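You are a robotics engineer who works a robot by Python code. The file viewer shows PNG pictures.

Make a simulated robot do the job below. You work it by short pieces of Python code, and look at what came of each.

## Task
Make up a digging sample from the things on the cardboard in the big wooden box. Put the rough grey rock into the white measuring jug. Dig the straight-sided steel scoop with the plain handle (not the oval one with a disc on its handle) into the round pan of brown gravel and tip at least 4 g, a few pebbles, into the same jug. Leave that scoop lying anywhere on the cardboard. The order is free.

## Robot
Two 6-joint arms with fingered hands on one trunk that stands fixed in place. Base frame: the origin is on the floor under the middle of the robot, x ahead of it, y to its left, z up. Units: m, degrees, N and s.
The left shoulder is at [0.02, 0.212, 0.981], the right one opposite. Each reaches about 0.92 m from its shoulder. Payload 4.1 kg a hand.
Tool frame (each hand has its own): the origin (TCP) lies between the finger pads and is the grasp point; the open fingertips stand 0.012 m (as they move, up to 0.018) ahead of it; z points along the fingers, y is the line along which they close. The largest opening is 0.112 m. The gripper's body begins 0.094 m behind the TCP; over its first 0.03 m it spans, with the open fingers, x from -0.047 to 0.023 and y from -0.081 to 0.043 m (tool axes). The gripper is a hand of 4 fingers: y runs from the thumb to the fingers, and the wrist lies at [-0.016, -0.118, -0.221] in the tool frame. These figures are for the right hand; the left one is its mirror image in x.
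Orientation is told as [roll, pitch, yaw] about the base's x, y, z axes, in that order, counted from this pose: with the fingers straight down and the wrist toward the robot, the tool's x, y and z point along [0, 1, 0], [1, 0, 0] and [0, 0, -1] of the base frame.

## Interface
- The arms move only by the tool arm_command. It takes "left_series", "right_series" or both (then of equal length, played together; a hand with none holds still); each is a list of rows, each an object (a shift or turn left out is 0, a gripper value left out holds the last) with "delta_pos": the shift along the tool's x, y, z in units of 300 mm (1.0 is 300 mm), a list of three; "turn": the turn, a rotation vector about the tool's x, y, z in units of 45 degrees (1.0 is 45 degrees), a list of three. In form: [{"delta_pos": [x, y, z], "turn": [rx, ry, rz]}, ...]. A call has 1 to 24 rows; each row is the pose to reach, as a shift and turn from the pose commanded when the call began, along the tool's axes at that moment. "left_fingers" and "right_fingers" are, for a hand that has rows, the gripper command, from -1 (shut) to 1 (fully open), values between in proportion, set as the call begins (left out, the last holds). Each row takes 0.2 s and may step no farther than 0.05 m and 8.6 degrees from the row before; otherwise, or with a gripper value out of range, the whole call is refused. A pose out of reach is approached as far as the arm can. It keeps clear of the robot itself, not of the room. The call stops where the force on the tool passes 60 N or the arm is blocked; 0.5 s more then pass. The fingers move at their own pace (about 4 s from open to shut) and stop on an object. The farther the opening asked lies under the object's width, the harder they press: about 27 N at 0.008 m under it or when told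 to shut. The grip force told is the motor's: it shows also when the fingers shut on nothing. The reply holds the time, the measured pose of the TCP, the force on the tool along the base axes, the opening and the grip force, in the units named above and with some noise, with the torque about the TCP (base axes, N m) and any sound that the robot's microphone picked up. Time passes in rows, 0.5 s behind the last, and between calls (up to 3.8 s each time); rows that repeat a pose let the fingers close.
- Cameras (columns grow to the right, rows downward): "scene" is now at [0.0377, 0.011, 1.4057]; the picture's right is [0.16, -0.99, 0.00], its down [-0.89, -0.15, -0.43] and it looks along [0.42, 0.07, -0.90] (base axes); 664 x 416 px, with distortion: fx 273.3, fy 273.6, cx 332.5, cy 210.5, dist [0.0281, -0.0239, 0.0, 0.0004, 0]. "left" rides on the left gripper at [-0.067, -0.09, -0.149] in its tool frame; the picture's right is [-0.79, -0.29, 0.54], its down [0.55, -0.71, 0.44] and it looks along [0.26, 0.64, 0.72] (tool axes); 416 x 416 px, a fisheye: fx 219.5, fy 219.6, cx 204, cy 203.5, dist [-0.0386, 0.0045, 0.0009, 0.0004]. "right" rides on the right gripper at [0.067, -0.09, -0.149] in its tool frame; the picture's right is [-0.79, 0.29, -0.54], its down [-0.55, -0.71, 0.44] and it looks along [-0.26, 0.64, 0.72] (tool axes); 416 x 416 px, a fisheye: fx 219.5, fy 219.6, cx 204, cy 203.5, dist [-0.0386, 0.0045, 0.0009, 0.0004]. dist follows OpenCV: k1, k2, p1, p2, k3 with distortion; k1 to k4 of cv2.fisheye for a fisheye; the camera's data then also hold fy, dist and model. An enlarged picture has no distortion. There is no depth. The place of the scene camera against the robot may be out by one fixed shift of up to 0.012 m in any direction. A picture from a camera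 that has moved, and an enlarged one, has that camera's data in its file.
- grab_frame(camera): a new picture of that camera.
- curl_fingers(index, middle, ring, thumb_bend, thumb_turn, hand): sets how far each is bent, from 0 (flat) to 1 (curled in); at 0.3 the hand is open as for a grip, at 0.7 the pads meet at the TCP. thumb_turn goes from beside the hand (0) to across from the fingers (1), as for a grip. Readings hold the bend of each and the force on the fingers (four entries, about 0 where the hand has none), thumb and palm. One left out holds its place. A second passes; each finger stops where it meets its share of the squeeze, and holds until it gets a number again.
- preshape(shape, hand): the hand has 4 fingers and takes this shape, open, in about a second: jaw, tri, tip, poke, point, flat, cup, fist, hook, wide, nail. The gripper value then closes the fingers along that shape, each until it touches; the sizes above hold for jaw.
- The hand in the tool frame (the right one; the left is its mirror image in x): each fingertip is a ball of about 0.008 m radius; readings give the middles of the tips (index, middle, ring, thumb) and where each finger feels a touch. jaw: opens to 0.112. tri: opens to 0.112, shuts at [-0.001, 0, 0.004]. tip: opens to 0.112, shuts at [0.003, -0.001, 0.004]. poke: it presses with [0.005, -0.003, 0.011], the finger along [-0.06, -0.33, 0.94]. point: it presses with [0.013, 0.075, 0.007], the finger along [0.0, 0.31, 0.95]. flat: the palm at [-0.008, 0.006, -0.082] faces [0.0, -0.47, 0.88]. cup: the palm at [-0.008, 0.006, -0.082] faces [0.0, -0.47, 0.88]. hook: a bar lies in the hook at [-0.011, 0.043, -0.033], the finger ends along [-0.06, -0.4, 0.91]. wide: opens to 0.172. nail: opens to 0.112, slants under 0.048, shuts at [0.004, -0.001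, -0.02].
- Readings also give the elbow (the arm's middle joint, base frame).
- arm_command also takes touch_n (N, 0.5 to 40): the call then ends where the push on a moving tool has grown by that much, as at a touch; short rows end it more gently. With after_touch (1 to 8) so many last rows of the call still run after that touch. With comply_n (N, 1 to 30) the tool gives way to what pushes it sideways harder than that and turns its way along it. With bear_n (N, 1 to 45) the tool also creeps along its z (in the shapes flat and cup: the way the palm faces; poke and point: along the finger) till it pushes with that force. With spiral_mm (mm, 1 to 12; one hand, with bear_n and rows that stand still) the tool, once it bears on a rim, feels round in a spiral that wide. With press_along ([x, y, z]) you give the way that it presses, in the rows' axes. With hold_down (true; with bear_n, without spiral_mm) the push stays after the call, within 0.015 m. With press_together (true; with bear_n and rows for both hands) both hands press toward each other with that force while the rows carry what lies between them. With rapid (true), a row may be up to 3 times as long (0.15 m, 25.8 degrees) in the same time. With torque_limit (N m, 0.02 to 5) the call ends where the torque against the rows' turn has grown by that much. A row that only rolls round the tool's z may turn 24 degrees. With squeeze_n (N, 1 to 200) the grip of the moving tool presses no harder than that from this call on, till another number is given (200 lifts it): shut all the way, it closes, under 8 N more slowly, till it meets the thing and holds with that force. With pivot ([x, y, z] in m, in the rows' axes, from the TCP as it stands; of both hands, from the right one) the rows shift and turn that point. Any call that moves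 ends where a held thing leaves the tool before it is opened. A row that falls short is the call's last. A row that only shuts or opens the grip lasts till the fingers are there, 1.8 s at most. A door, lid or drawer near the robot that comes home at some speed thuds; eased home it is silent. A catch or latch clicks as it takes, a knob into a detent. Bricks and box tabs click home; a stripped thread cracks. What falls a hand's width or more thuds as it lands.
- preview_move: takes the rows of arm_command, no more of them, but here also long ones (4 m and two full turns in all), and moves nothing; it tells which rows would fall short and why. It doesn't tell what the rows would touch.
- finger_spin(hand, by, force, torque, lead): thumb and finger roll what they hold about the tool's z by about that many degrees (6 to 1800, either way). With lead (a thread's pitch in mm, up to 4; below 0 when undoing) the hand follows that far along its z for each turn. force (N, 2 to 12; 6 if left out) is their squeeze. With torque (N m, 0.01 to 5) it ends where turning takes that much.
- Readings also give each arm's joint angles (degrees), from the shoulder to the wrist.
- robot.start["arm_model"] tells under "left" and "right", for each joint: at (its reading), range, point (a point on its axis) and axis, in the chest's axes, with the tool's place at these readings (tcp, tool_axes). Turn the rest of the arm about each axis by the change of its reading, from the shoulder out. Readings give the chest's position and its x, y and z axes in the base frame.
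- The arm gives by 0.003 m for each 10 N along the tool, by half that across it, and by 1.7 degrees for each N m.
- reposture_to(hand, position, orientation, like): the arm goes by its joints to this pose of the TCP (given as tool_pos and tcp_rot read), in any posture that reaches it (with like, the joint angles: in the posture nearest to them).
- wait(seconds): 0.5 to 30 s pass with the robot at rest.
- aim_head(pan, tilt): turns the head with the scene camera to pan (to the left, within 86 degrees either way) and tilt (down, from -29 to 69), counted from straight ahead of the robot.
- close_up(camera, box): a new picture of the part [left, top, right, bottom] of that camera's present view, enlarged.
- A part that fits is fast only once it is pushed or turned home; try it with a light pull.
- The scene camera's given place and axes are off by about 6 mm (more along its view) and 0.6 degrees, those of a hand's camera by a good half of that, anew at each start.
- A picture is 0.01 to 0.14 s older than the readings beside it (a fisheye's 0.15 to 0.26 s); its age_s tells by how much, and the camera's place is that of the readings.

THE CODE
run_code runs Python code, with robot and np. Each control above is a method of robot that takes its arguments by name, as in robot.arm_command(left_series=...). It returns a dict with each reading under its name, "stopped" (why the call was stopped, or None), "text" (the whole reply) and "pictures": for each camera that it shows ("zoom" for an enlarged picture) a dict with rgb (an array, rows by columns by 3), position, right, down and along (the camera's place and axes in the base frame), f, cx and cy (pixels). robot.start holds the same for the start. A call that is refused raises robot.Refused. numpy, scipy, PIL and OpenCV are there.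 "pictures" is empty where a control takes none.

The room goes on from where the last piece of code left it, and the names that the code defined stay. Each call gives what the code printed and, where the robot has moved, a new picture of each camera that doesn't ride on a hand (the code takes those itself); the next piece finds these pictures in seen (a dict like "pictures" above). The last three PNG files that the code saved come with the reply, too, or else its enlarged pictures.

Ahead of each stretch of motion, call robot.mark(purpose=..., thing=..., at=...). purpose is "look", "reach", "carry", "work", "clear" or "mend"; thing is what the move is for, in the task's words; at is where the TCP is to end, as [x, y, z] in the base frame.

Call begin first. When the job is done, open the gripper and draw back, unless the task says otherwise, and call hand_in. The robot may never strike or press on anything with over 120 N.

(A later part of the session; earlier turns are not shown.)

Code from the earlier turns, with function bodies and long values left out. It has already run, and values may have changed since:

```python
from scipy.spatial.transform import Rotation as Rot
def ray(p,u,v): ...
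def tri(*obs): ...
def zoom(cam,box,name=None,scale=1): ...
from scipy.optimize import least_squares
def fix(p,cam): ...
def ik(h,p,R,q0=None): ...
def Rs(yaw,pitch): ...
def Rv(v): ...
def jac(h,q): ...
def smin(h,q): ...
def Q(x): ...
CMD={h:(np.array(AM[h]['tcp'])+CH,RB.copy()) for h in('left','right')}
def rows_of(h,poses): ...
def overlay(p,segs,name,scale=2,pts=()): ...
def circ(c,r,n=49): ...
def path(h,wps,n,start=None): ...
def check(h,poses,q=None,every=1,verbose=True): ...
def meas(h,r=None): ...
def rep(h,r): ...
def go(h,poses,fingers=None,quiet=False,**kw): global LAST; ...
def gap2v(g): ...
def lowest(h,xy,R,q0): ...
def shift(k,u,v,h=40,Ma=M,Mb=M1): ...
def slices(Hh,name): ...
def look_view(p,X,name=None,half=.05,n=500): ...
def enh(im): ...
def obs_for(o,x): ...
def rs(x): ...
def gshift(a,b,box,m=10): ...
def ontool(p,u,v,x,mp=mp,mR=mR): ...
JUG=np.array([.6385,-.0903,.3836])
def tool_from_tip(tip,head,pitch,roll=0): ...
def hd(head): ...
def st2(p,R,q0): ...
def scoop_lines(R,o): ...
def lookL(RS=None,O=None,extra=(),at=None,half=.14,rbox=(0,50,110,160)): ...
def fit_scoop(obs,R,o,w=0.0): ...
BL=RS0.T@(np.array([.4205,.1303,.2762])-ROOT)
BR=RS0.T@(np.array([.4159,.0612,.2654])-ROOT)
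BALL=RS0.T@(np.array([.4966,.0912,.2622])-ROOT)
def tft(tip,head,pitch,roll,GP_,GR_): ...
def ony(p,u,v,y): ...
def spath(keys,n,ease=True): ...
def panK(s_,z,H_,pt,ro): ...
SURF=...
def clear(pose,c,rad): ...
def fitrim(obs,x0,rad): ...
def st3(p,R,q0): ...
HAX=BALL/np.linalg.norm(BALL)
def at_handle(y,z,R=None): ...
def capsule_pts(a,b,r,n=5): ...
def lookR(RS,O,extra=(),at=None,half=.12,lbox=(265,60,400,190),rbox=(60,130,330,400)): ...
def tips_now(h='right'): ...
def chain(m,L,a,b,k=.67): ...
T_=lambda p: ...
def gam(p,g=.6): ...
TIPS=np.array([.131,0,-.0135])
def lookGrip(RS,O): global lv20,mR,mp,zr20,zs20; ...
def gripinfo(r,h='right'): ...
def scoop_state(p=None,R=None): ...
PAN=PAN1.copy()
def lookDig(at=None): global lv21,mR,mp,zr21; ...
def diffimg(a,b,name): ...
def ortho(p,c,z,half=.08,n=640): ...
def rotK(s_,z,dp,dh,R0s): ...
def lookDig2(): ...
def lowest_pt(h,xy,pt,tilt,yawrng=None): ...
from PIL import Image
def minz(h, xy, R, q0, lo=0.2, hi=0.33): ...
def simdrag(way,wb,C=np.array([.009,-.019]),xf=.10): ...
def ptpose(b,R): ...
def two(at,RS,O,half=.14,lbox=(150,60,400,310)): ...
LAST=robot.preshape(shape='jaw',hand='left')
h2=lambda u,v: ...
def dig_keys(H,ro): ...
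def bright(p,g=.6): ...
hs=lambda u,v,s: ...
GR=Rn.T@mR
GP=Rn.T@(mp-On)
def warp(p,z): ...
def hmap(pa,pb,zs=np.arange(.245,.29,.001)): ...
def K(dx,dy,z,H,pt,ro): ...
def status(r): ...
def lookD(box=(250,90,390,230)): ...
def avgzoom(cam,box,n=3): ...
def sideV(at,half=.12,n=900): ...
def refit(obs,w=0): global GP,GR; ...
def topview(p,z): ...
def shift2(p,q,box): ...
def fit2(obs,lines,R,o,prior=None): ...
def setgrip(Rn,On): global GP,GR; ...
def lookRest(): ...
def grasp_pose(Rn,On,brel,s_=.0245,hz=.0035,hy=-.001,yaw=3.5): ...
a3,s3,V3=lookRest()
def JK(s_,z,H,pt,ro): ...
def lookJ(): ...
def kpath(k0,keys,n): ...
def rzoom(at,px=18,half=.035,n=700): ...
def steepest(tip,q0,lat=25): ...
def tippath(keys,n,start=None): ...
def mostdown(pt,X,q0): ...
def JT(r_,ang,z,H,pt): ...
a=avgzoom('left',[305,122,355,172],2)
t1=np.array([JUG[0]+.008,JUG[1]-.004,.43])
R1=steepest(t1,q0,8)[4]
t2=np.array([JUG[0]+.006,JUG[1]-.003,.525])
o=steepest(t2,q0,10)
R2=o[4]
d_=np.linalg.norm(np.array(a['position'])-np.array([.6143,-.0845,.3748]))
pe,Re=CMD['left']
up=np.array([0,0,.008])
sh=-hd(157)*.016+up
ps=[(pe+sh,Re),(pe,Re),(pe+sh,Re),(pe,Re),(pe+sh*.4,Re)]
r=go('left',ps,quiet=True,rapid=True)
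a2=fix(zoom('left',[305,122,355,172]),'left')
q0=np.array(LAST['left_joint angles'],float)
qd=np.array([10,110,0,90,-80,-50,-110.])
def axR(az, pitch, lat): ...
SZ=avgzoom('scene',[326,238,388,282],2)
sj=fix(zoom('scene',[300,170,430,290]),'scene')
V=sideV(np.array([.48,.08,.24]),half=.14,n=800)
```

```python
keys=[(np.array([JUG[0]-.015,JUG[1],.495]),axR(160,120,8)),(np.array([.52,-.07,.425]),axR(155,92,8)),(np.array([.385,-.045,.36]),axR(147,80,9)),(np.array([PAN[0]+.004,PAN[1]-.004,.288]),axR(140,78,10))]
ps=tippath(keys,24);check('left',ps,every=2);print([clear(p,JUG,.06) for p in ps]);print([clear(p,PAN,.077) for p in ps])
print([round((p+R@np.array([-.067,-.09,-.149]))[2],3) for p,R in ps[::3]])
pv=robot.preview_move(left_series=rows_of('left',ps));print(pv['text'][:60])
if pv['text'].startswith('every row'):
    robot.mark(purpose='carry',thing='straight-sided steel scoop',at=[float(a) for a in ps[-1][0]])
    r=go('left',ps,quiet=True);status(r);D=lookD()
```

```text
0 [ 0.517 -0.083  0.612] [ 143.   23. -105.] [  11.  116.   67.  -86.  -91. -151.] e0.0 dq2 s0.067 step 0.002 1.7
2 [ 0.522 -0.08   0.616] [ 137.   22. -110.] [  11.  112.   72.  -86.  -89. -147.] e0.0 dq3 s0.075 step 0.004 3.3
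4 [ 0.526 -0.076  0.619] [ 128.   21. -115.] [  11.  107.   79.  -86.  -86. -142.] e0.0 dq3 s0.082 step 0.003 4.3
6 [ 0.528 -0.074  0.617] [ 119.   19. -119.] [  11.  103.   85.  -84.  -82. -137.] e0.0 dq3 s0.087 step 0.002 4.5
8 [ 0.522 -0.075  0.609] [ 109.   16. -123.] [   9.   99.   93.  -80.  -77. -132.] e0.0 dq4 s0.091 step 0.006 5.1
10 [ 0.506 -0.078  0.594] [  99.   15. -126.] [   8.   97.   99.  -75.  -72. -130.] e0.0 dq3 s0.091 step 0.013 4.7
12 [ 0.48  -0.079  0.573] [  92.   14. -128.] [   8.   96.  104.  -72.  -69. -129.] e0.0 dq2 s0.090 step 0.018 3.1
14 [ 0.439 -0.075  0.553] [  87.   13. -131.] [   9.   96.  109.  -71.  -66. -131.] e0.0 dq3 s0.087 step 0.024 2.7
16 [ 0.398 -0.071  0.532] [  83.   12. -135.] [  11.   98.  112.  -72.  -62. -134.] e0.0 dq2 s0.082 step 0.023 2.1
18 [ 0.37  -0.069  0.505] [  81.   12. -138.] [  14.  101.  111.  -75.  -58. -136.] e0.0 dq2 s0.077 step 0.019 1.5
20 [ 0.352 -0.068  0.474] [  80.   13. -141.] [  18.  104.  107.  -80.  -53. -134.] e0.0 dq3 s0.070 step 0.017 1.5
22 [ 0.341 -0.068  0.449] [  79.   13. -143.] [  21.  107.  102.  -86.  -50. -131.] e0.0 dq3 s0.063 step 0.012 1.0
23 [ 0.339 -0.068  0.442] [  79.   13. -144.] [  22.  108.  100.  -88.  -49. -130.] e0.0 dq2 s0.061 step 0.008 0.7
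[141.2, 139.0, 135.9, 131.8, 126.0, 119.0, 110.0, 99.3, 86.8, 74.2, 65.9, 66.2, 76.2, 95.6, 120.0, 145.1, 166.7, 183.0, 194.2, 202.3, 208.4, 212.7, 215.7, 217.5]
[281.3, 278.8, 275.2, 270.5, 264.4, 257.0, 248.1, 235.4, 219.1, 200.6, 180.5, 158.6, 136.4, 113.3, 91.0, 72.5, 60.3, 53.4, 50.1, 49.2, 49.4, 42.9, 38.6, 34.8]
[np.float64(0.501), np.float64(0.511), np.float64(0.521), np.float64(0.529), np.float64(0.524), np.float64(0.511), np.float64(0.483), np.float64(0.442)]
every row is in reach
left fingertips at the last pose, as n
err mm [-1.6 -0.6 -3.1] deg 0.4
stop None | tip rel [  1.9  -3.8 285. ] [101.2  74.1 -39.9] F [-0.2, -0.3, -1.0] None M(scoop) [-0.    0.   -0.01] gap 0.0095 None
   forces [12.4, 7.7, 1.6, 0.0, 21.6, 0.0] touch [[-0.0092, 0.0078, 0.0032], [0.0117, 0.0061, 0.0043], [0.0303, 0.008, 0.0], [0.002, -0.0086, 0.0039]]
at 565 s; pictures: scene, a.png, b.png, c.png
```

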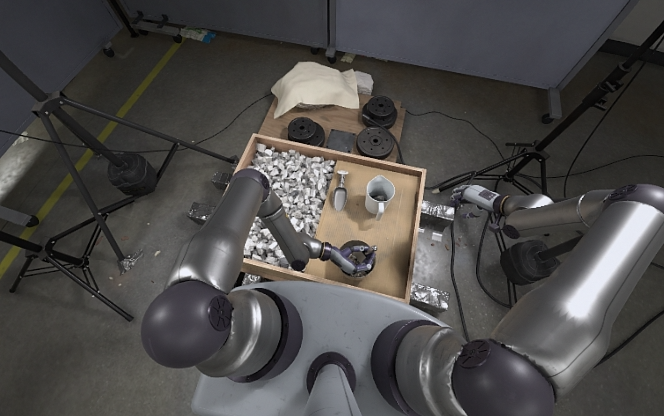

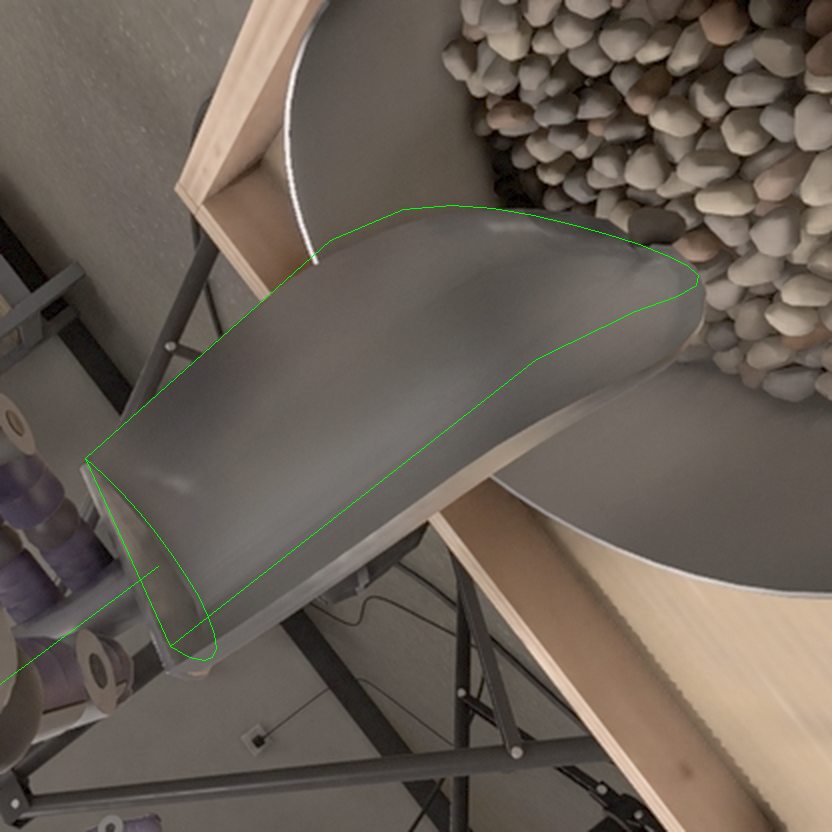

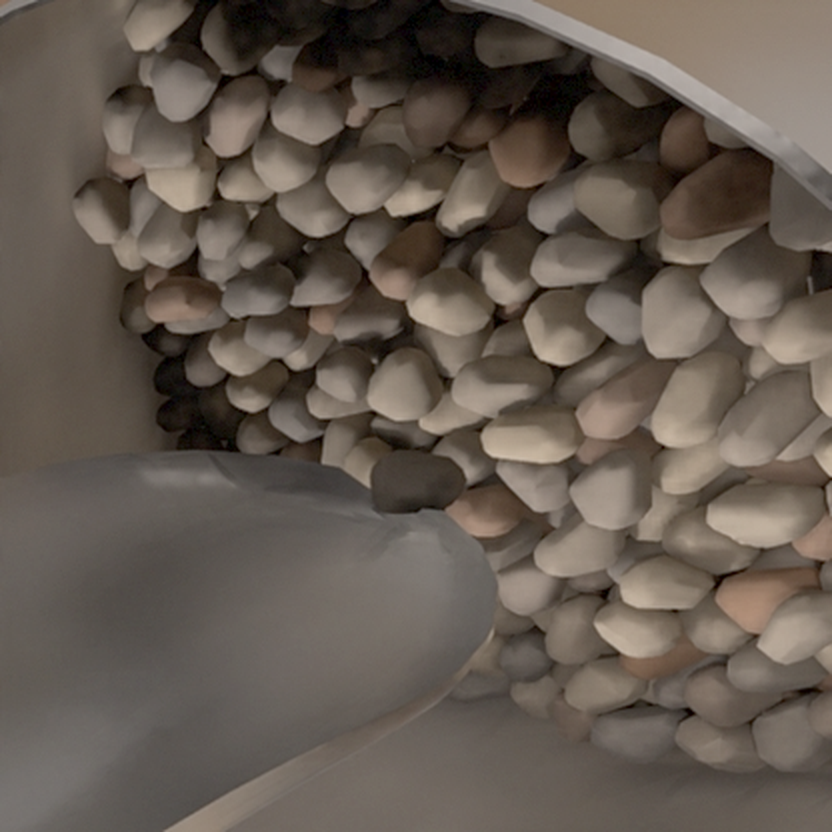

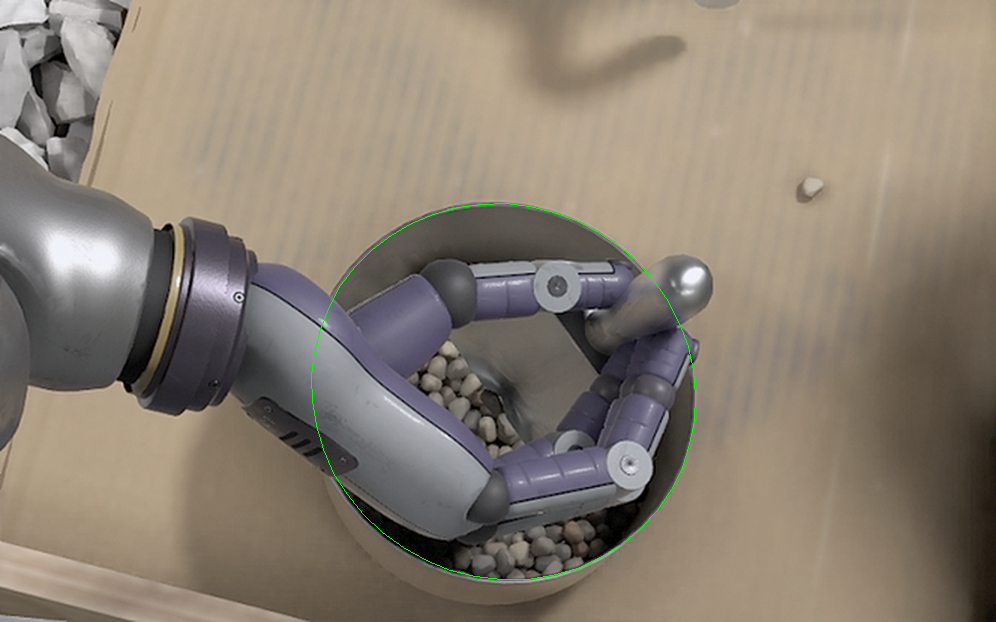

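```python
LZ=avgzoom('left',[275,55,405,195],3);hmap(LZ,SZ,np.arange(.242,.285,.001));print();hmap(a3,SZ,np.arange(.242,.285,.001))
mp,mR=meas('left');RS=mR@GR.T;O=mp-RS@GP
X_,e=tri((D[1],*h2(418,482)),(D[2],*hs(489,403,1.5)));print(X_-[PAN[0],PAN[1],0],e,np.round((X_-O)@RS*1000,1))
overlay(gam(LZ,.6),[circ(PAN,.077)],'a.png',2.5)
Image.fromarray(np.hstack([topview(LZ,.264),topview(SZ,.264)])).resize((1400,700),Image.LANCZOS).save('b.png')
sj=avgzoom('scene',[366,176,396,204],3);overlay(gam(sj,.45),[],'c.png',1.5)
```

```text
rows x=+.05..-.06, cols y=+.06..-.06
+0.05   .   .   .   .   .   .   . 265 265   .   .   .   .
+0.04   .   .   .   .   .   .   . 266   .   .   .   .   .
+0.03   .   .   .   .   .   .   . 265 265   .   .   .   .
+0.02   .   .   . 266 266   .   .   .   .   .   .   .   .
+0.01   .   .   . 266   .   .   .   .   .   .   .   .   .
+0.00   .   .   .   .   .   .   .   .   .   .   .   .   .
-0.01   .   .   .   .   .   .   .   . 275   . 260   .   .
-0.02   .   .   .   . 256   .   .   .   .   . 261   .   .
-0.03   .   .   .   .   .   .   .   .   .   .   .   .   .
-0.04   .   .   .   .   .   .   .   .   .   .   .   .   .
-0.05   .   .   .   .   .   .   .   .   .   .   .   .   .
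-0.06   .   .   .   .   .   .   .   .   .   .   .   .   .

rows x=+.05..-.06, cols y=+.06..-.06
+0.05   .   . 262 265   . 258 259 259 260   .   .   .   .
+0.04   . 260 261 260 259 258   .   .   .   .   .   .   .
+0.03   . 259 260 259 259 258 255   .   .   .   .   .   .
+0.02   .   .   . 260 259   .   .   .   .   .   .   .   .
+0.01   .   .   .   .   .   .   .   .   .   .   .   .   .
+0.00   .   .   .   .   .   .   .   .   .   .   .   .   .
-0.01   .   .   .   .   .   .   .   .   .   .   .   .   .
-0.02   .   .   .   .   .   .   .   .   .   .   .   .   .
-0.03   .   .   .   .   .   .   .   .   .   .   . 257   .
-0.04   .   .   .   .   .   .   .   .   .   .   . 258   .
-0.05   .   .   .   .   .   .   .   .   .   .   .   .   .
-0.06   .   .   .   .   . 267 267   .   .   .   .   .   .
[0.0014 0.0035 0.2887] [1.5, 1.5] [129.5  -5.8  -8. ]
at 573 s; pictures: a.png, b.png, c.png
```

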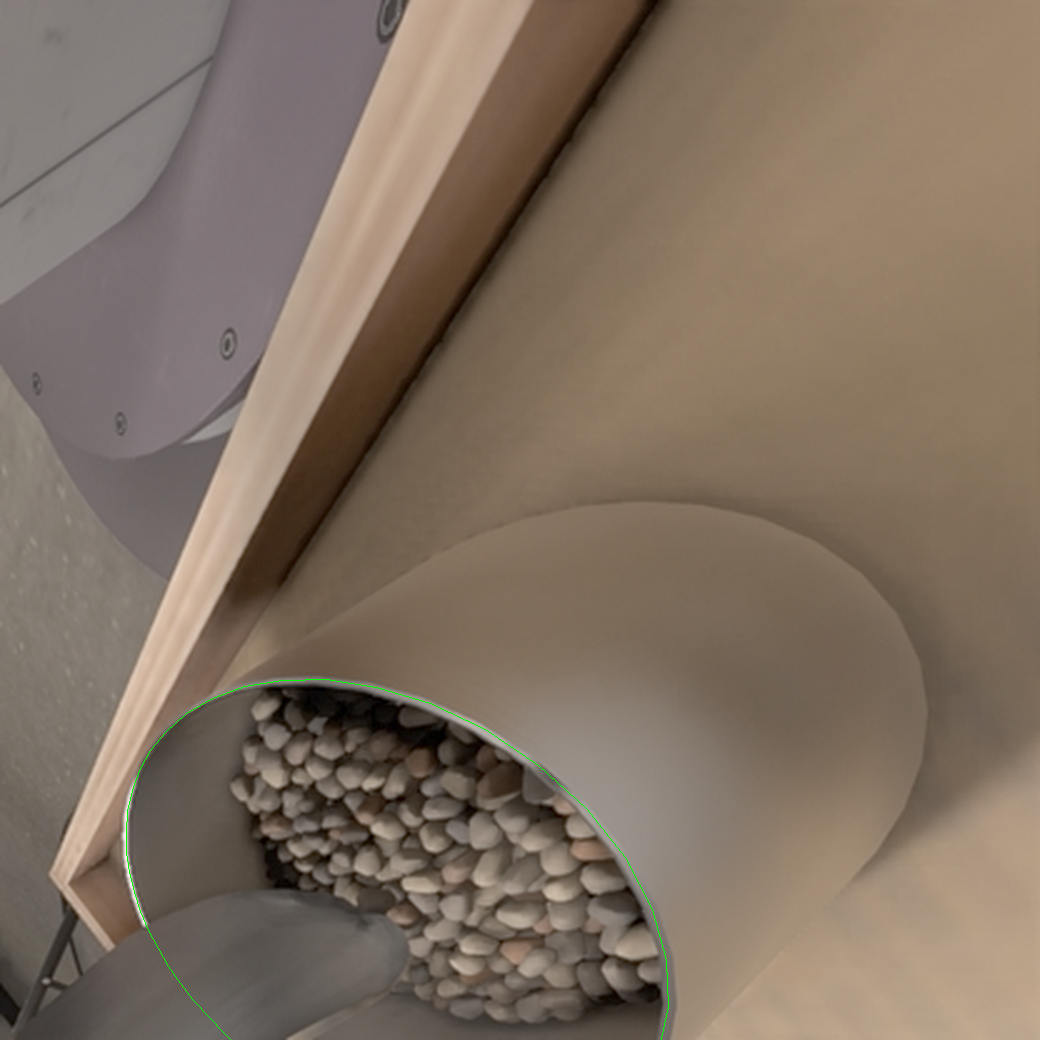

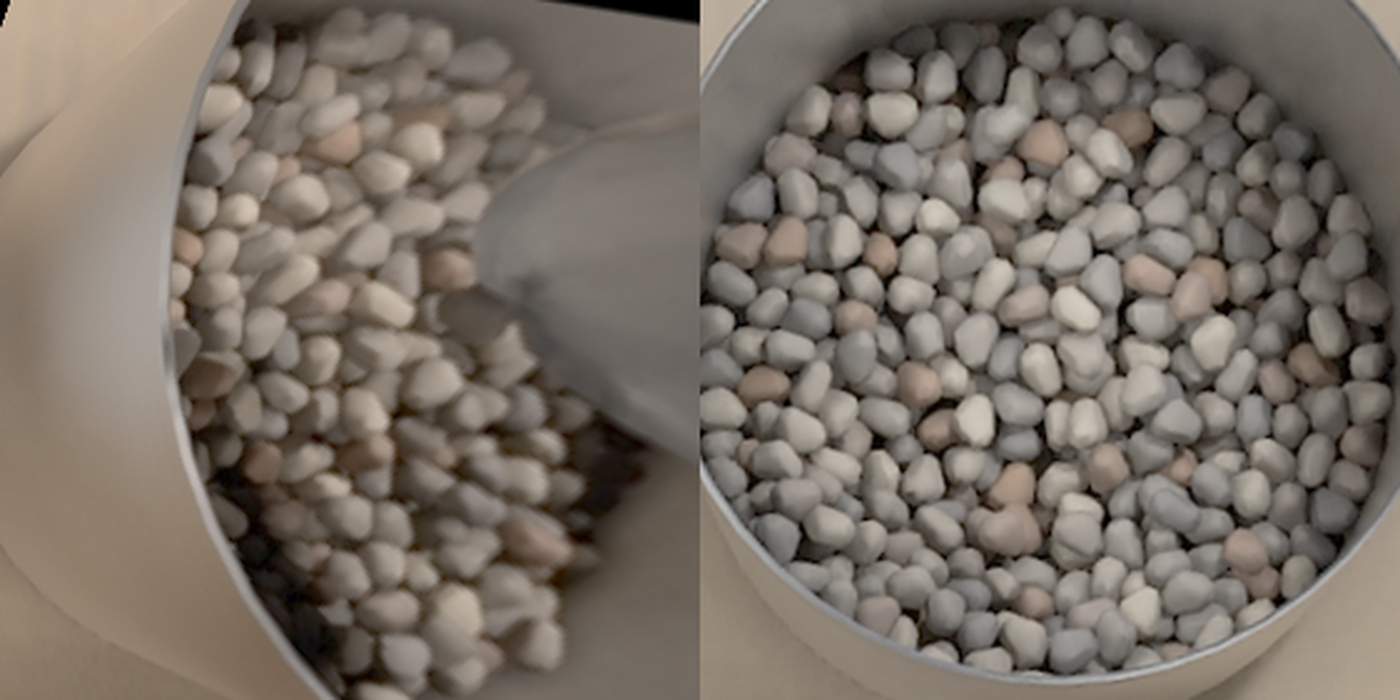

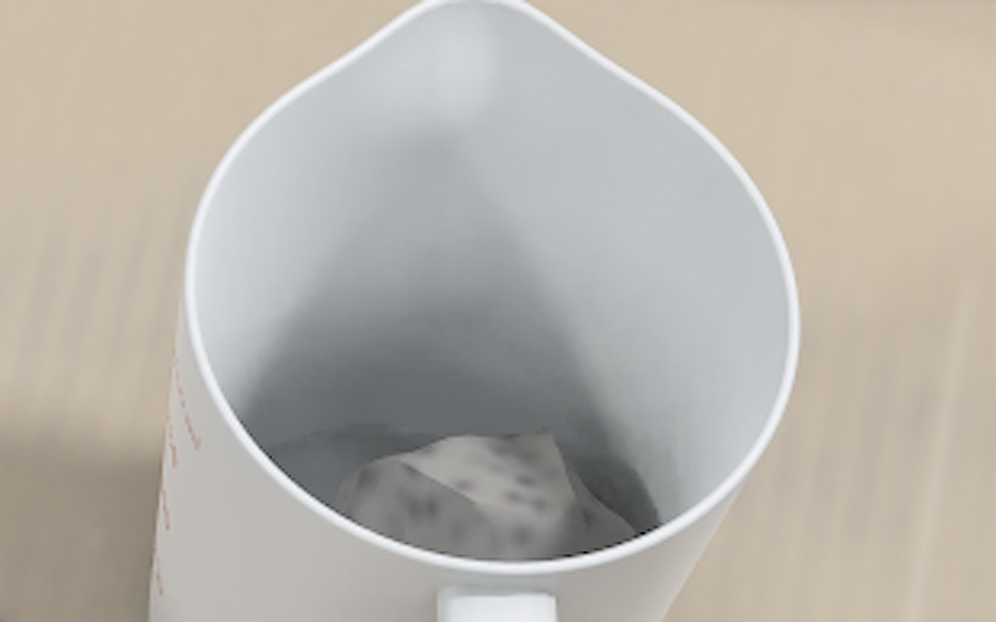

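```python
def PT_(dx,dy,z,az,pt,lat): return (np.array([PAN[0]+dx,PAN[1]+dy,z]),axR(az,pt,lat))
ps=tippath([PT_(-.012,-.008,.272,127,83,12),PT_(-.015,-.004,.262,125,83,12),PT_(-.019,.003,.258,125,83,12)],14);q=check('left',ps,every=3);print([clear(p,PAN,.077) for p in ps])
for k in (PT_(-.025,.018,.258,125,80,12),PT_(-.031,.027,.262,125,68,12),PT_(-.036,.033,.268,128,55,10)):
    po=(k[0]+k[1]@(GP-TIPS),k[1]@GR);print(st2(*po,q),clear(po,PAN,.074))
robot.mark(purpose='work',thing='round pan of brown gravel',at=[float(a) for a in ps[-1][0]])
r=go('left',ps,quiet=True,touch_n=3.5);status(r);D=lookD()
```

```text
0 [ 0.337 -0.068  0.442] [  80.   13. -144.] [  22.  108.  100.  -89.  -49. -130.] e0.0 dq2 s0.060 step 0.002 0.8
3 [ 0.325 -0.067  0.44 ] [  81.   14. -148.] [  25.  109.   98.  -97.  -46. -128.] e0.0 dq3 s0.055 step 0.005 1.8
6 [ 0.312 -0.064  0.434] [  83.   16. -153.] [  28.  110.   94. -109.  -44. -123.] e0.0 dq4 s0.050 step 0.005 1.8
9 [ 0.303 -0.061  0.424] [  84.   16. -157.] [  31.  112.   88. -122.  -44. -115.] e0.0 dq4 s0.050 step 0.004 1.4
12 [ 0.298 -0.052  0.413] [  84.   16. -159.] [  34.  113.   83. -129.  -44. -109.] e0.0 dq1 s0.051 step 0.005 0.0
13 [ 0.296 -0.05   0.412] [  84.   16. -159.] [  34.  113.   83. -130.  -44. -109.] e0.0 dq1 s0.051 step 0.003 0.0
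[33.9, 32.4, 30.3, 27.8, 24.9, 21.9, 18.9, 16.4, 14.1, 12.1, 10.5, 8.9, 7.2, 6.1]
 111 86 -128 -41 -108 0.05 0.0
 107 95 -107 -35 -111 0.04 0.1
  105 96 -93 -33 -102 0.04 4.9
err mm [-2.2 -1.1 -1.5] deg 0.5
stop None | tip rel [-21.8   3.  256.5] [ 67.1  75.9 -58.9] F [0.7, 0.3, -0.8] None M(scoop) [0.01 0.01 0.  ] gap 0.0095 None
   forces [12.3, 7.8, 1.7, 0.0, 21.5, 0.0] touch [[-0.009, 0.0074, 0.0024], [0.0115, 0.0069, 0.0031], [0.0293, 0.0082, 0.0008], [0.0013, -0.0098, 0.0045]]
at 578 s; pictures: scene, a.png, b.png, c.png
```

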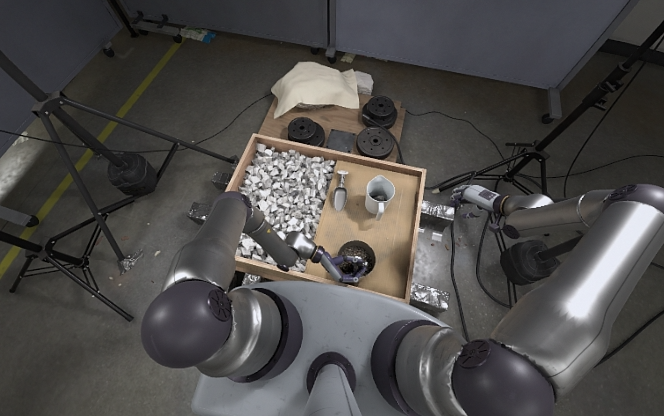

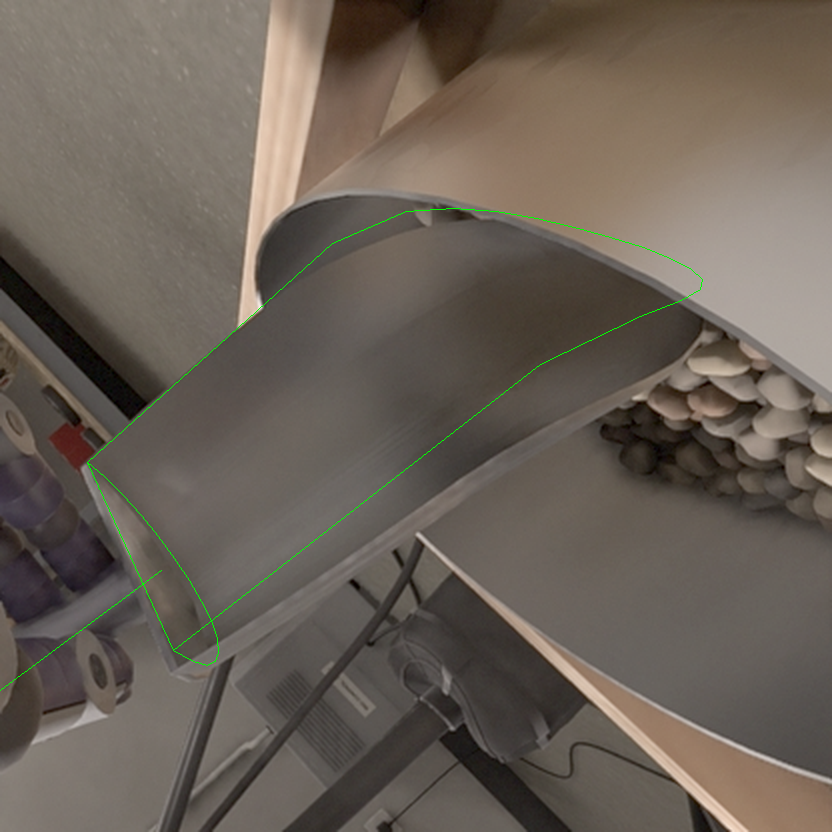

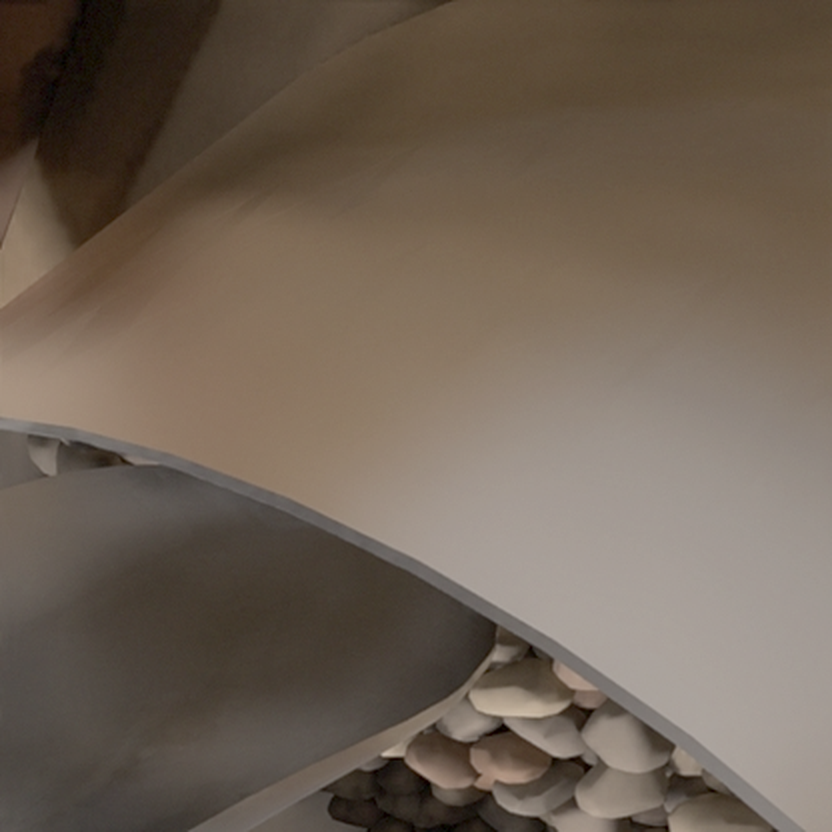

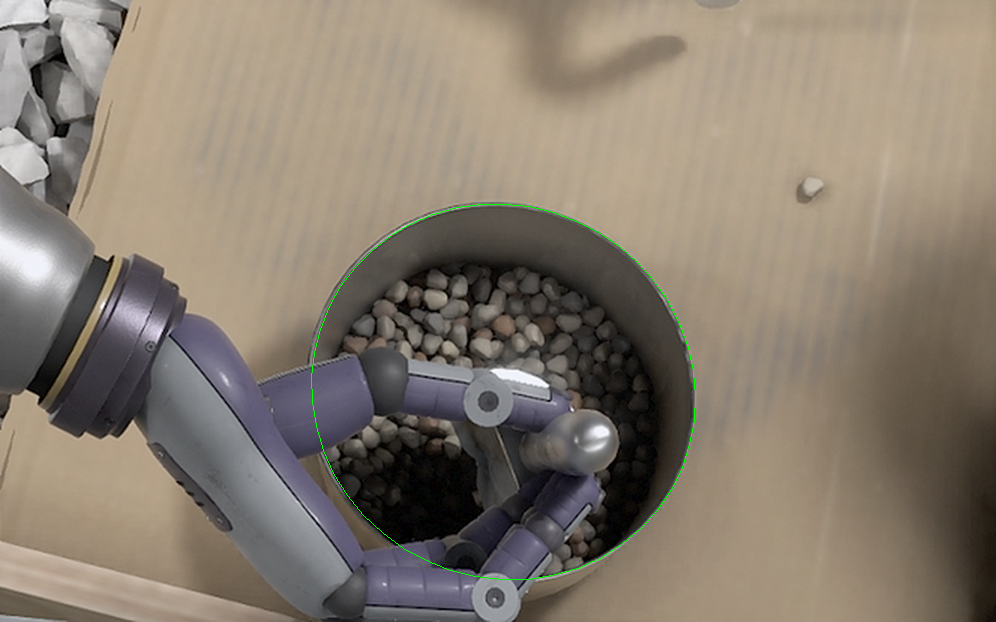

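```python
q=np.array(LAST['left_joint angles'],float)
for dx,dy,z in((-.021,.010,.254),(-.022,.020,.254),(-.024,.029,.256),(-.027,.037,.263)):
    out=[]
    for az in(110,120,130,140):
        for lat in(0,5,10):
            for pt in range(86,50,-3):
                k=PT_(dx,dy,z,az,pt,lat);po=(k[0]+k[1]@(GP-TIPS),k[1]@GR)
                P=(SURF-GP)@k[1].T+po[0];m=P[:,2]<PAN[2]+.004
                cl=(.069+(P[m,2]-.264)*.14-np.hypot(*(P[m,:2]-PAN[:2]).T)).min()
                if cl>.006:
                    q2,e=ik('left',*po,q)
                    if e<.3 and q2[1]<116.5: out.append((pt,az,lat,round(cl*1000),round(q2[1]),round(q2[4])));break
    print(dx,dy,z,sorted(out,reverse=True)[:7])
c=avgzoom('scene',[338,258,364,276],3);overlay(gam(c,.4),[],'c.png',1.5)
```

```text
-0.021 0.01 0.254 [(83, 140, 10, 7, 115, -105), (83, 140, 5, 10, 115, -117), (83, 130, 5, 8, 116, -134), (80, 140, 0, 15, 116, -121), (80, 130, 10, 6, 113, -121), (80, 120, 5, 8, 116, -145), (77, 130, 0, 15, 115, -133)]
-0.022 0.02 0.254 [(86, 140, 5, 7, 116, -125), (83, 140, 10, 6, 114, -108), (80, 140, 0, 13, 115, -123), (80, 130, 5, 8, 114, -132), (80, 130, 0, 11, 116, -138), (77, 130, 10, 7, 111, -118), (77, 120, 5, 7, 114, -144)]
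-0.024 0.029 0.256 [(80, 140, 5, 7, 113, -116), (80, 130, 0, 7, 115, -139), (77, 140, 10, 8, 111, -98), (77, 140, 0, 6, 113, -121), (77, 130, 5, 7, 112, -130), (74, 120, 0, 9, 115, -147), (71, 130, 10, 8, 109, -110)]
-0.027 0.037 0.263 [(71, 140, 10, 7, 108, -88), (71, 130, 5, 7, 109, -123), (68, 130, 10, 7, 107, -105), (68, 130, 0, 7, 110, -130), (68, 120, 0, 6, 112, -145), (65, 140, 5, 7, 107, -95), (62, 140, 0, 6, 108, -107)]
at 582 s; pictures: c.png
```

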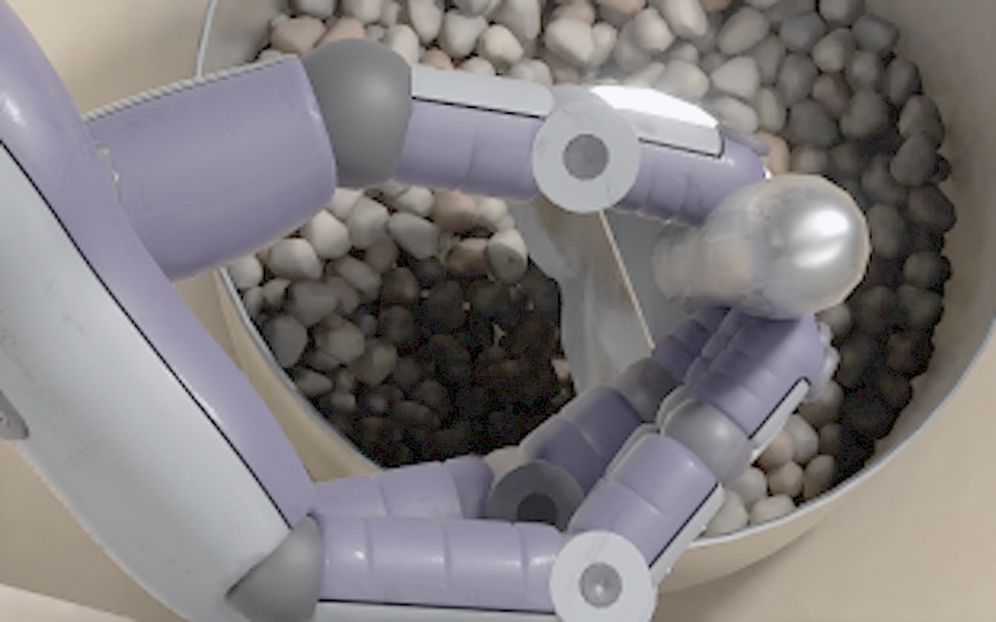

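```python
ps=tippath([PT_(-.020,.009,.255,128,81,7),PT_(-.022,.020,.255,130,79,5),PT_(-.0235,.027,.256,130,77,5)],12);q=check('left',ps,every=4)
r=go('left',ps,quiet=True,touch_n=2.5);status(r);D=lookD()
c=avgzoom('scene',[336,256,364,276],2);overlay(gam(c,.4),[],'b.png',1.5)
```

```text
0 [ 0.297 -0.049  0.411] [  84.   15. -158.] [  35.  114.   83. -131.  -45. -108.] e0.0 dq1 s0.052 step 0.001 0.5
4 [ 0.308 -0.043  0.411] [  83.   12. -156.] [  36.  114.   80. -132.  -48. -103.] e0.0 dq1 s0.055 step 0.004 1.4
8 [ 0.317 -0.031  0.411] [  81.    8. -153.] [  37.  113.   80. -131.  -49. -100.] e0.0 dq1 s0.055 step 0.004 0.9
11 [ 0.318 -0.028  0.412] [  79.    8. -154.] [  36.  112.   82. -130.  -47.  -99.] e0.0 dq0 s0.054 step 0.000 0.4
err mm [-2.1  0.  -0.7] deg 0.5
stop None | tip rel [-26.9  27.5 255.3] [111.   75.8 -19.6] F [0.3, -0.5, 0.9] None M(scoop) [0.03 0.09 0.1 ] gap 0.0092 None
   forces [13.8, 6.9, 1.5, 0.0, 21.6, 0.1] touch [[-0.0076, 0.0074, 0.0041], [0.011, 0.0072, 0.0033], [0.0292, 0.0066, -0.001], [0.001, -0.009, 0.0035]]
at 590 s; pictures: scene, a.png, c.png, b.png
```

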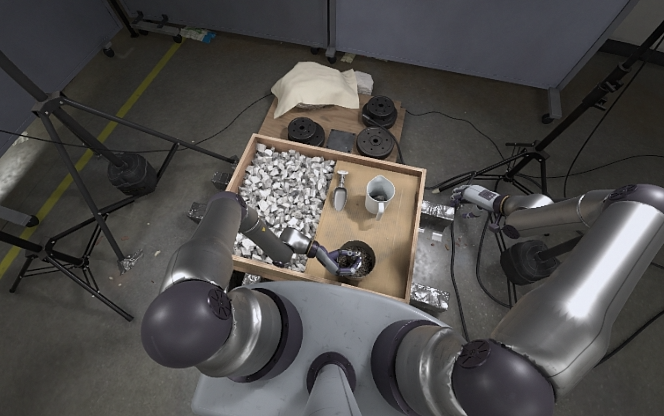

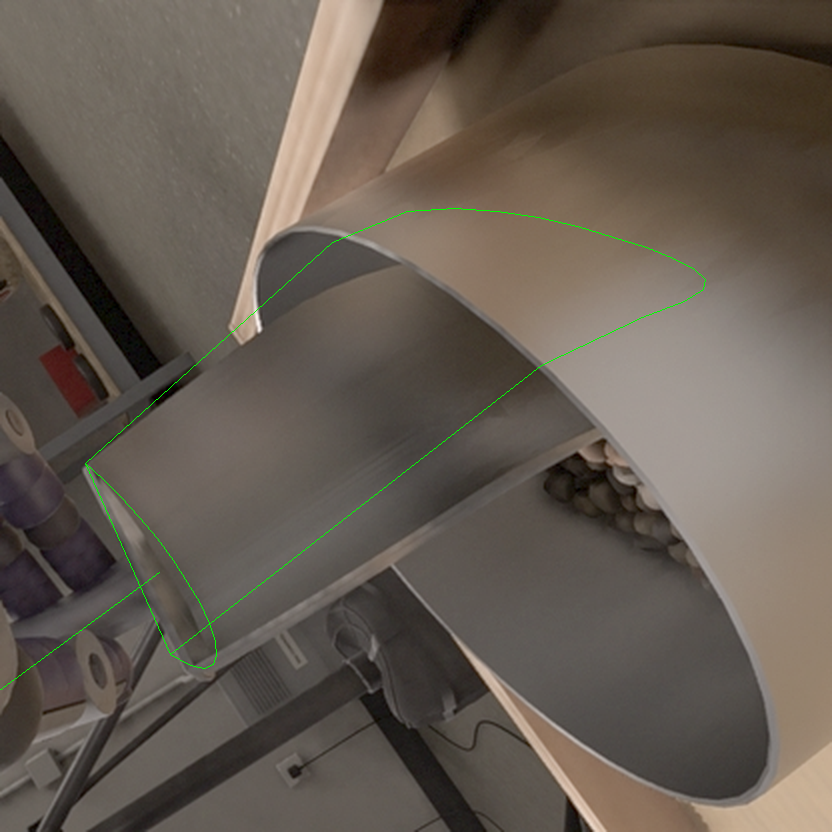

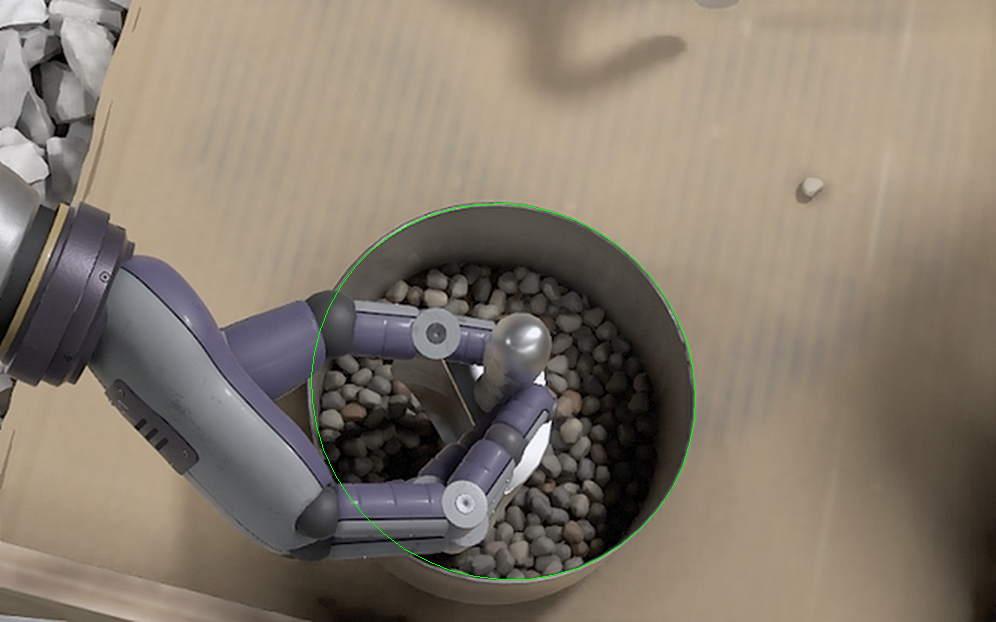

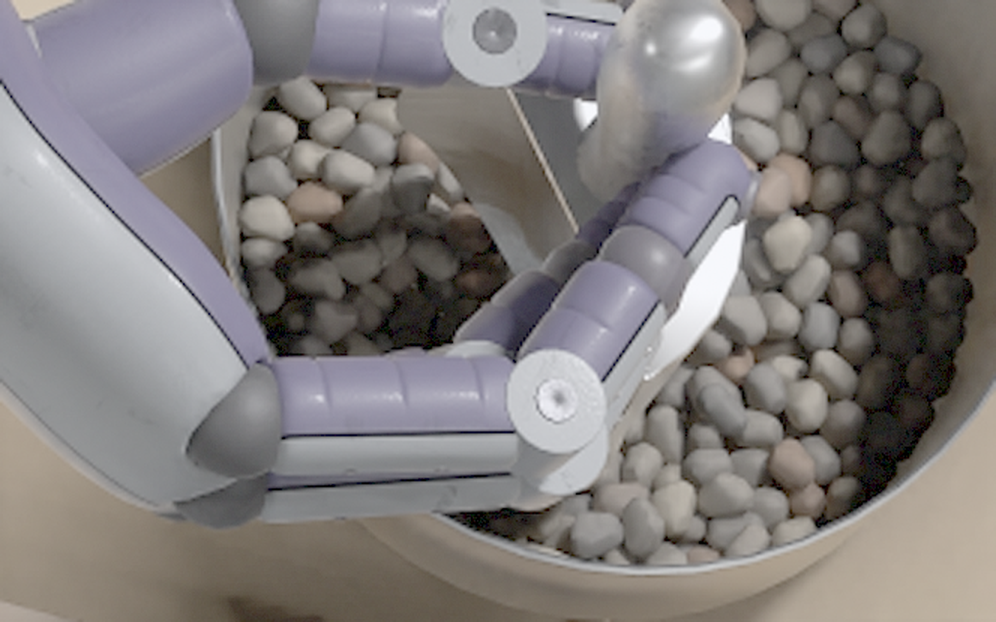

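```python
mp,mR=meas('left');RS=mR@GR.T;O=mp-RS@GP
def refit_pivot(obs,lines):
    # the handle stays where the fingers hold it: only a turn about the grip is fitted
    mp,mR=meas('left');RS=mR@GR.T;piv=HAX*.0245;W=mp+RS@(piv-GP)
    def r_(x):
        Rr=Rot.from_rotvec(x[:3]).as_matrix()@RS;o=W+x[3:]-Rr@piv;e=[]
        for p,X,(u,v) in obs:
            oo,d=ray(p,u,v);P=Rr@np.array(X)+o-oo;e+=list((P-d*(P@d))*1000)
        for p,X,dv,(u,v) in lines:
            oo,d=ray(p,u,v);n=np.cross(d,Rr@np.array(dv));n/=np.linalg.norm(n);e+=[n@(Rr@np.array(X)+o-oo)*1000,0,0]
        return np.array(e+list(x[3:]*1500))
    s_=least_squares(r_,np.zeros(6));Rr=Rot.from_rotvec(s_.x[:3]).as_matrix()@RS;o=W+s_.x[3:]-Rr@piv
    print(np.round(np.linalg.norm(s_.fun.reshape(-1,3),axis=1),1));setgrip(Rr,o);return Rr,o
V=sideV(PAN+[-.015,0,.045],half=.12,n=900);overlay(gam(V,.6),scoop_lines(RS,O),'c.png',1)
L8=avgzoom('left',[185,105,365,285],2);overlay(gam(L8,.5),[],'a.png',2.5)
```

```text
at 594 s; pictures: c.png, a.png
```

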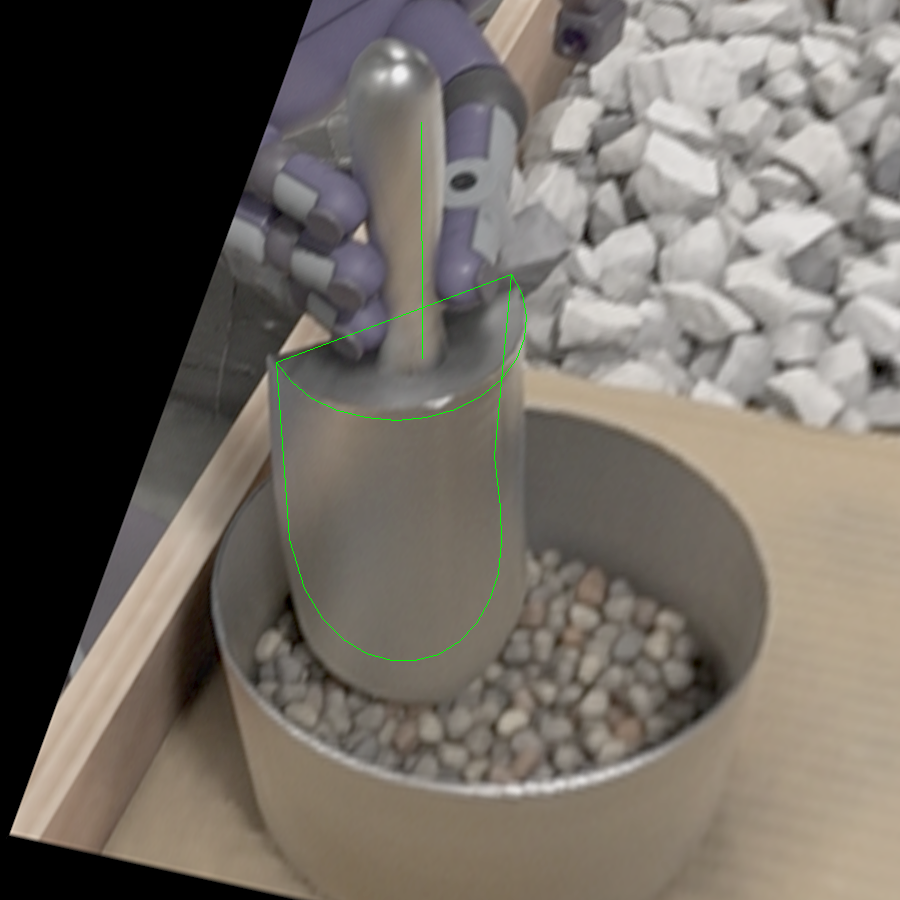

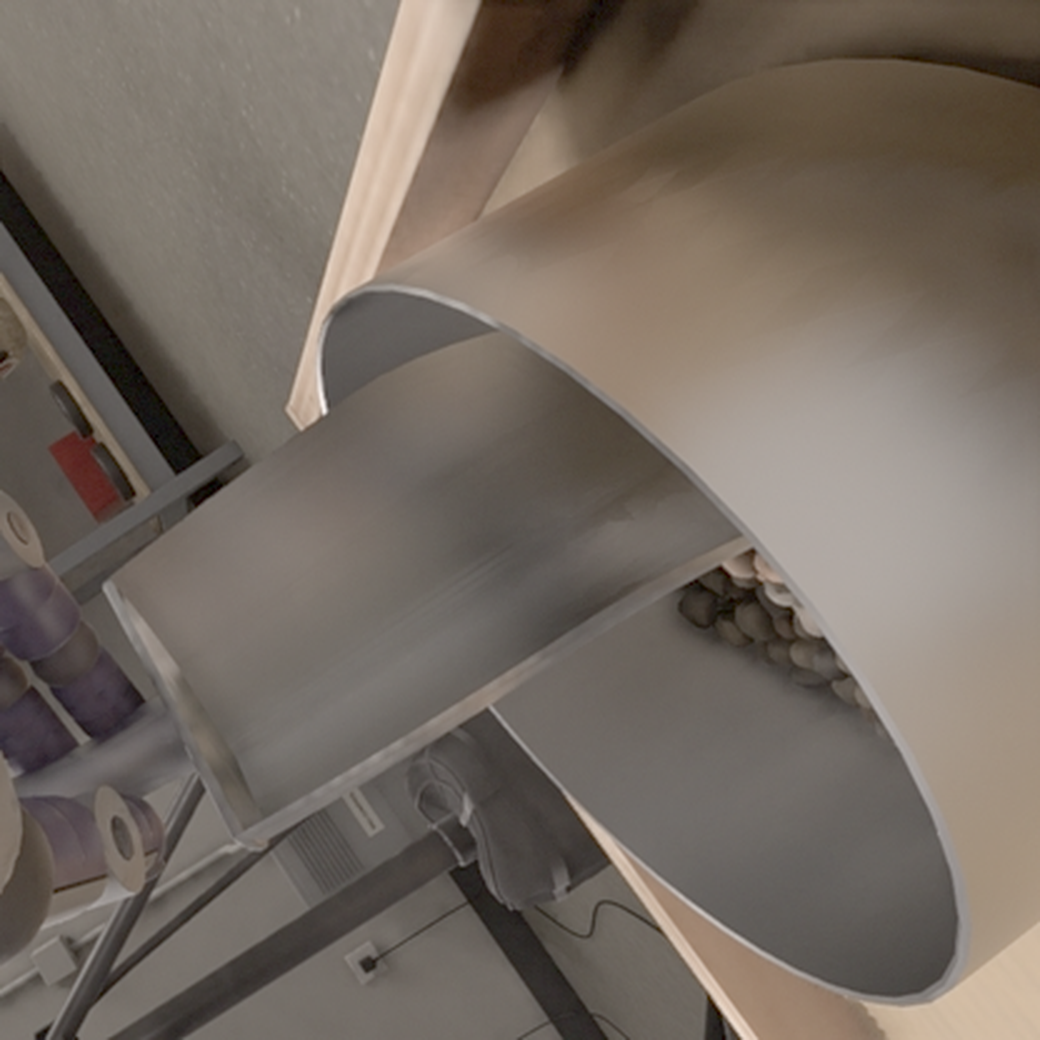

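```python
Rn,On=refit_pivot([(L8,BR,hs(107,586,2.5)),(L8,BL,hs(240,838,2.5)),(D[2],BALL,hs(521,343,1.5)),(V,BALL,(395,88)),(V,BR,(271,357))],[(L8,BR,(1,0,0),hs(290,438,2.5)),(L8,BL,(1,0,0),hs(480,686,2.5))])
def azinfo(RS):
    g=RS.T@[0,0,-1];ey=RS[:,1];return np.round([(np.degrees(np.arctan2(ey[1],ey[0]))-90)%360,np.degrees(np.arctan2(g[0],-g[2])),np.degrees(np.arcsin(g[1]))],1)
p,R=CMD['left'];RS=R@GR.T;tipc=p+RS@(TIPS-GP);print(tipc-[PAN[0],PAN[1],0],azinfo(RS))
t0=tipc-[PAN[0],PAN[1],0]
ps=tippath([PT_(t0[0],t0[1]+.002,t0[2]+.001,130,66,6),PT_(t0[0]-.001,t0[1]+.005,t0[2]+.002,130,48,7)],12);q=check('left',ps,every=3);print([clear(p,PAN,.077) for p in ps])
```

```text
[2.  1.3 0.8 2.5 1.6 1.7 0.2 3. ]
GP [-0.024  -0.      0.0054] rel [-5.4 -5.2  6. ] tip rel [-16.2   5.9 255.1] [ 90.5  84.3 -32.5]
[-0.0128  0.0054  0.256 ] [122.8  85.6   3.4]
0 [ 0.32  -0.031  0.412] [  78.    8. -153.] [  35.  111.   84. -126.  -46. -101.] e0.0 dq4 s0.052 step 0.003 1.5
3 [ 0.332 -0.052  0.411] [  70.    8. -149.] [  24.  108.   95. -100.  -41. -112.] e0.0 dq10 s0.048 step 0.010 4.0
6 [ 0.351 -0.077  0.403] [  57.    8. -147.] [   9.  106.   98.  -77.  -38. -110.] e0.0 dq5 s0.054 step 0.011 4.4
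9 [ 0.369 -0.097  0.39 ] [  46.    7. -147.] [ -0. 105.  93. -74. -32. -95.] e0.0 dq6 s0.047 step 0.008 3.3
11 [ 0.375 -0.103  0.385] [  42.    7. -148.] [ -2. 106.  90. -78. -28. -86.] e0.0 dq3 s0.041 step 0.004 1.5
[19.0, 20.0, 21.3, 22.8, 24.5, 26.1, 27.5, 28.7, 29.7, 27.4, 24.0, 22.1]
at 594 s; pictures: none, as the robot has not moved
```

```python
ps=tippath([PT_(-.013,.007,.257,124,66,5),PT_(-.015,.012,.257,122,48,8)],12);q=check('left',ps,every=4)
ps2=tippath([PT_(-.022,.029,.252,122,46,8)],7,start=ps[-1]);sv=CMD['left'];CMD['left']=ps[-1];check('left',ps2,q,every=6);CMD['left']=sv;print([clear(p,PAN,.077) for p in ps+ps2])
r=go('left',ps+ps2,quiet=True,touch_n=4.5);status(r);D=lookD()
```

```text
0 [ 0.32  -0.031  0.412] [  78.    8. -154.] [  35.  111.   84. -127.  -46.  -99.] e0.0 dq2 s0.053 step 0.004 1.4
4 [ 0.338 -0.062  0.409] [  65.    7. -153.] [  20.  107.   93. -103.  -38. -103.] e0.0 dq7 s0.044 step 0.011 4.1
8 [ 0.355 -0.096  0.394] [  48.    7. -155.] [  4. 106.  92. -89. -30. -91.] e0.0 dq4 s0.038 step 0.009 3.7
11 [ 0.36  -0.108  0.384] [  41.    8. -156.] [ -1. 106.  88. -92. -25. -80.] e0.0 dq3 s0.032 step 0.003 1.4
0 [ 0.36  -0.107  0.383] [  41.    8. -156.] [ -1. 106.  88. -92. -25. -80.] e0.0 dq0 s0.031 step 0.001 0.2
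6 [ 0.356 -0.095  0.375] [  39.    7. -156.] [  1. 107.  89. -94. -23. -78.] e0.0 dq0 s0.028 step 0.001 0.2
[19.1, 20.2, 21.6, 23.1, 24.6, 25.9, 26.8, 27.4, 27.6, 25.3, 22.3, 20.5, 20.9, 21.8, 22.9, 24.2, 25.3, 24.9, 24.3]
err mm [-1.2 -0.9 -0.4] deg 0.3
stop None | tip rel [-23.8  27.9 251.7] [114.2  45.4 -11.3] F [0.8, -3.3, 2.4] None M(scoop) [0.01 0.09 0.04] gap 0.0093 None
   forces [13.5, 6.7, 1.4, 0.0, 21.0, 0.0] touch [[-0.0071, 0.0085, 0.0039], [0.0113, 0.0074, 0.0045], [0.0303, 0.008, -0.0007], [0.0017, -0.0079, 0.0043]]
at 605 s; pictures: scene, a.png, b.png, c.png
```

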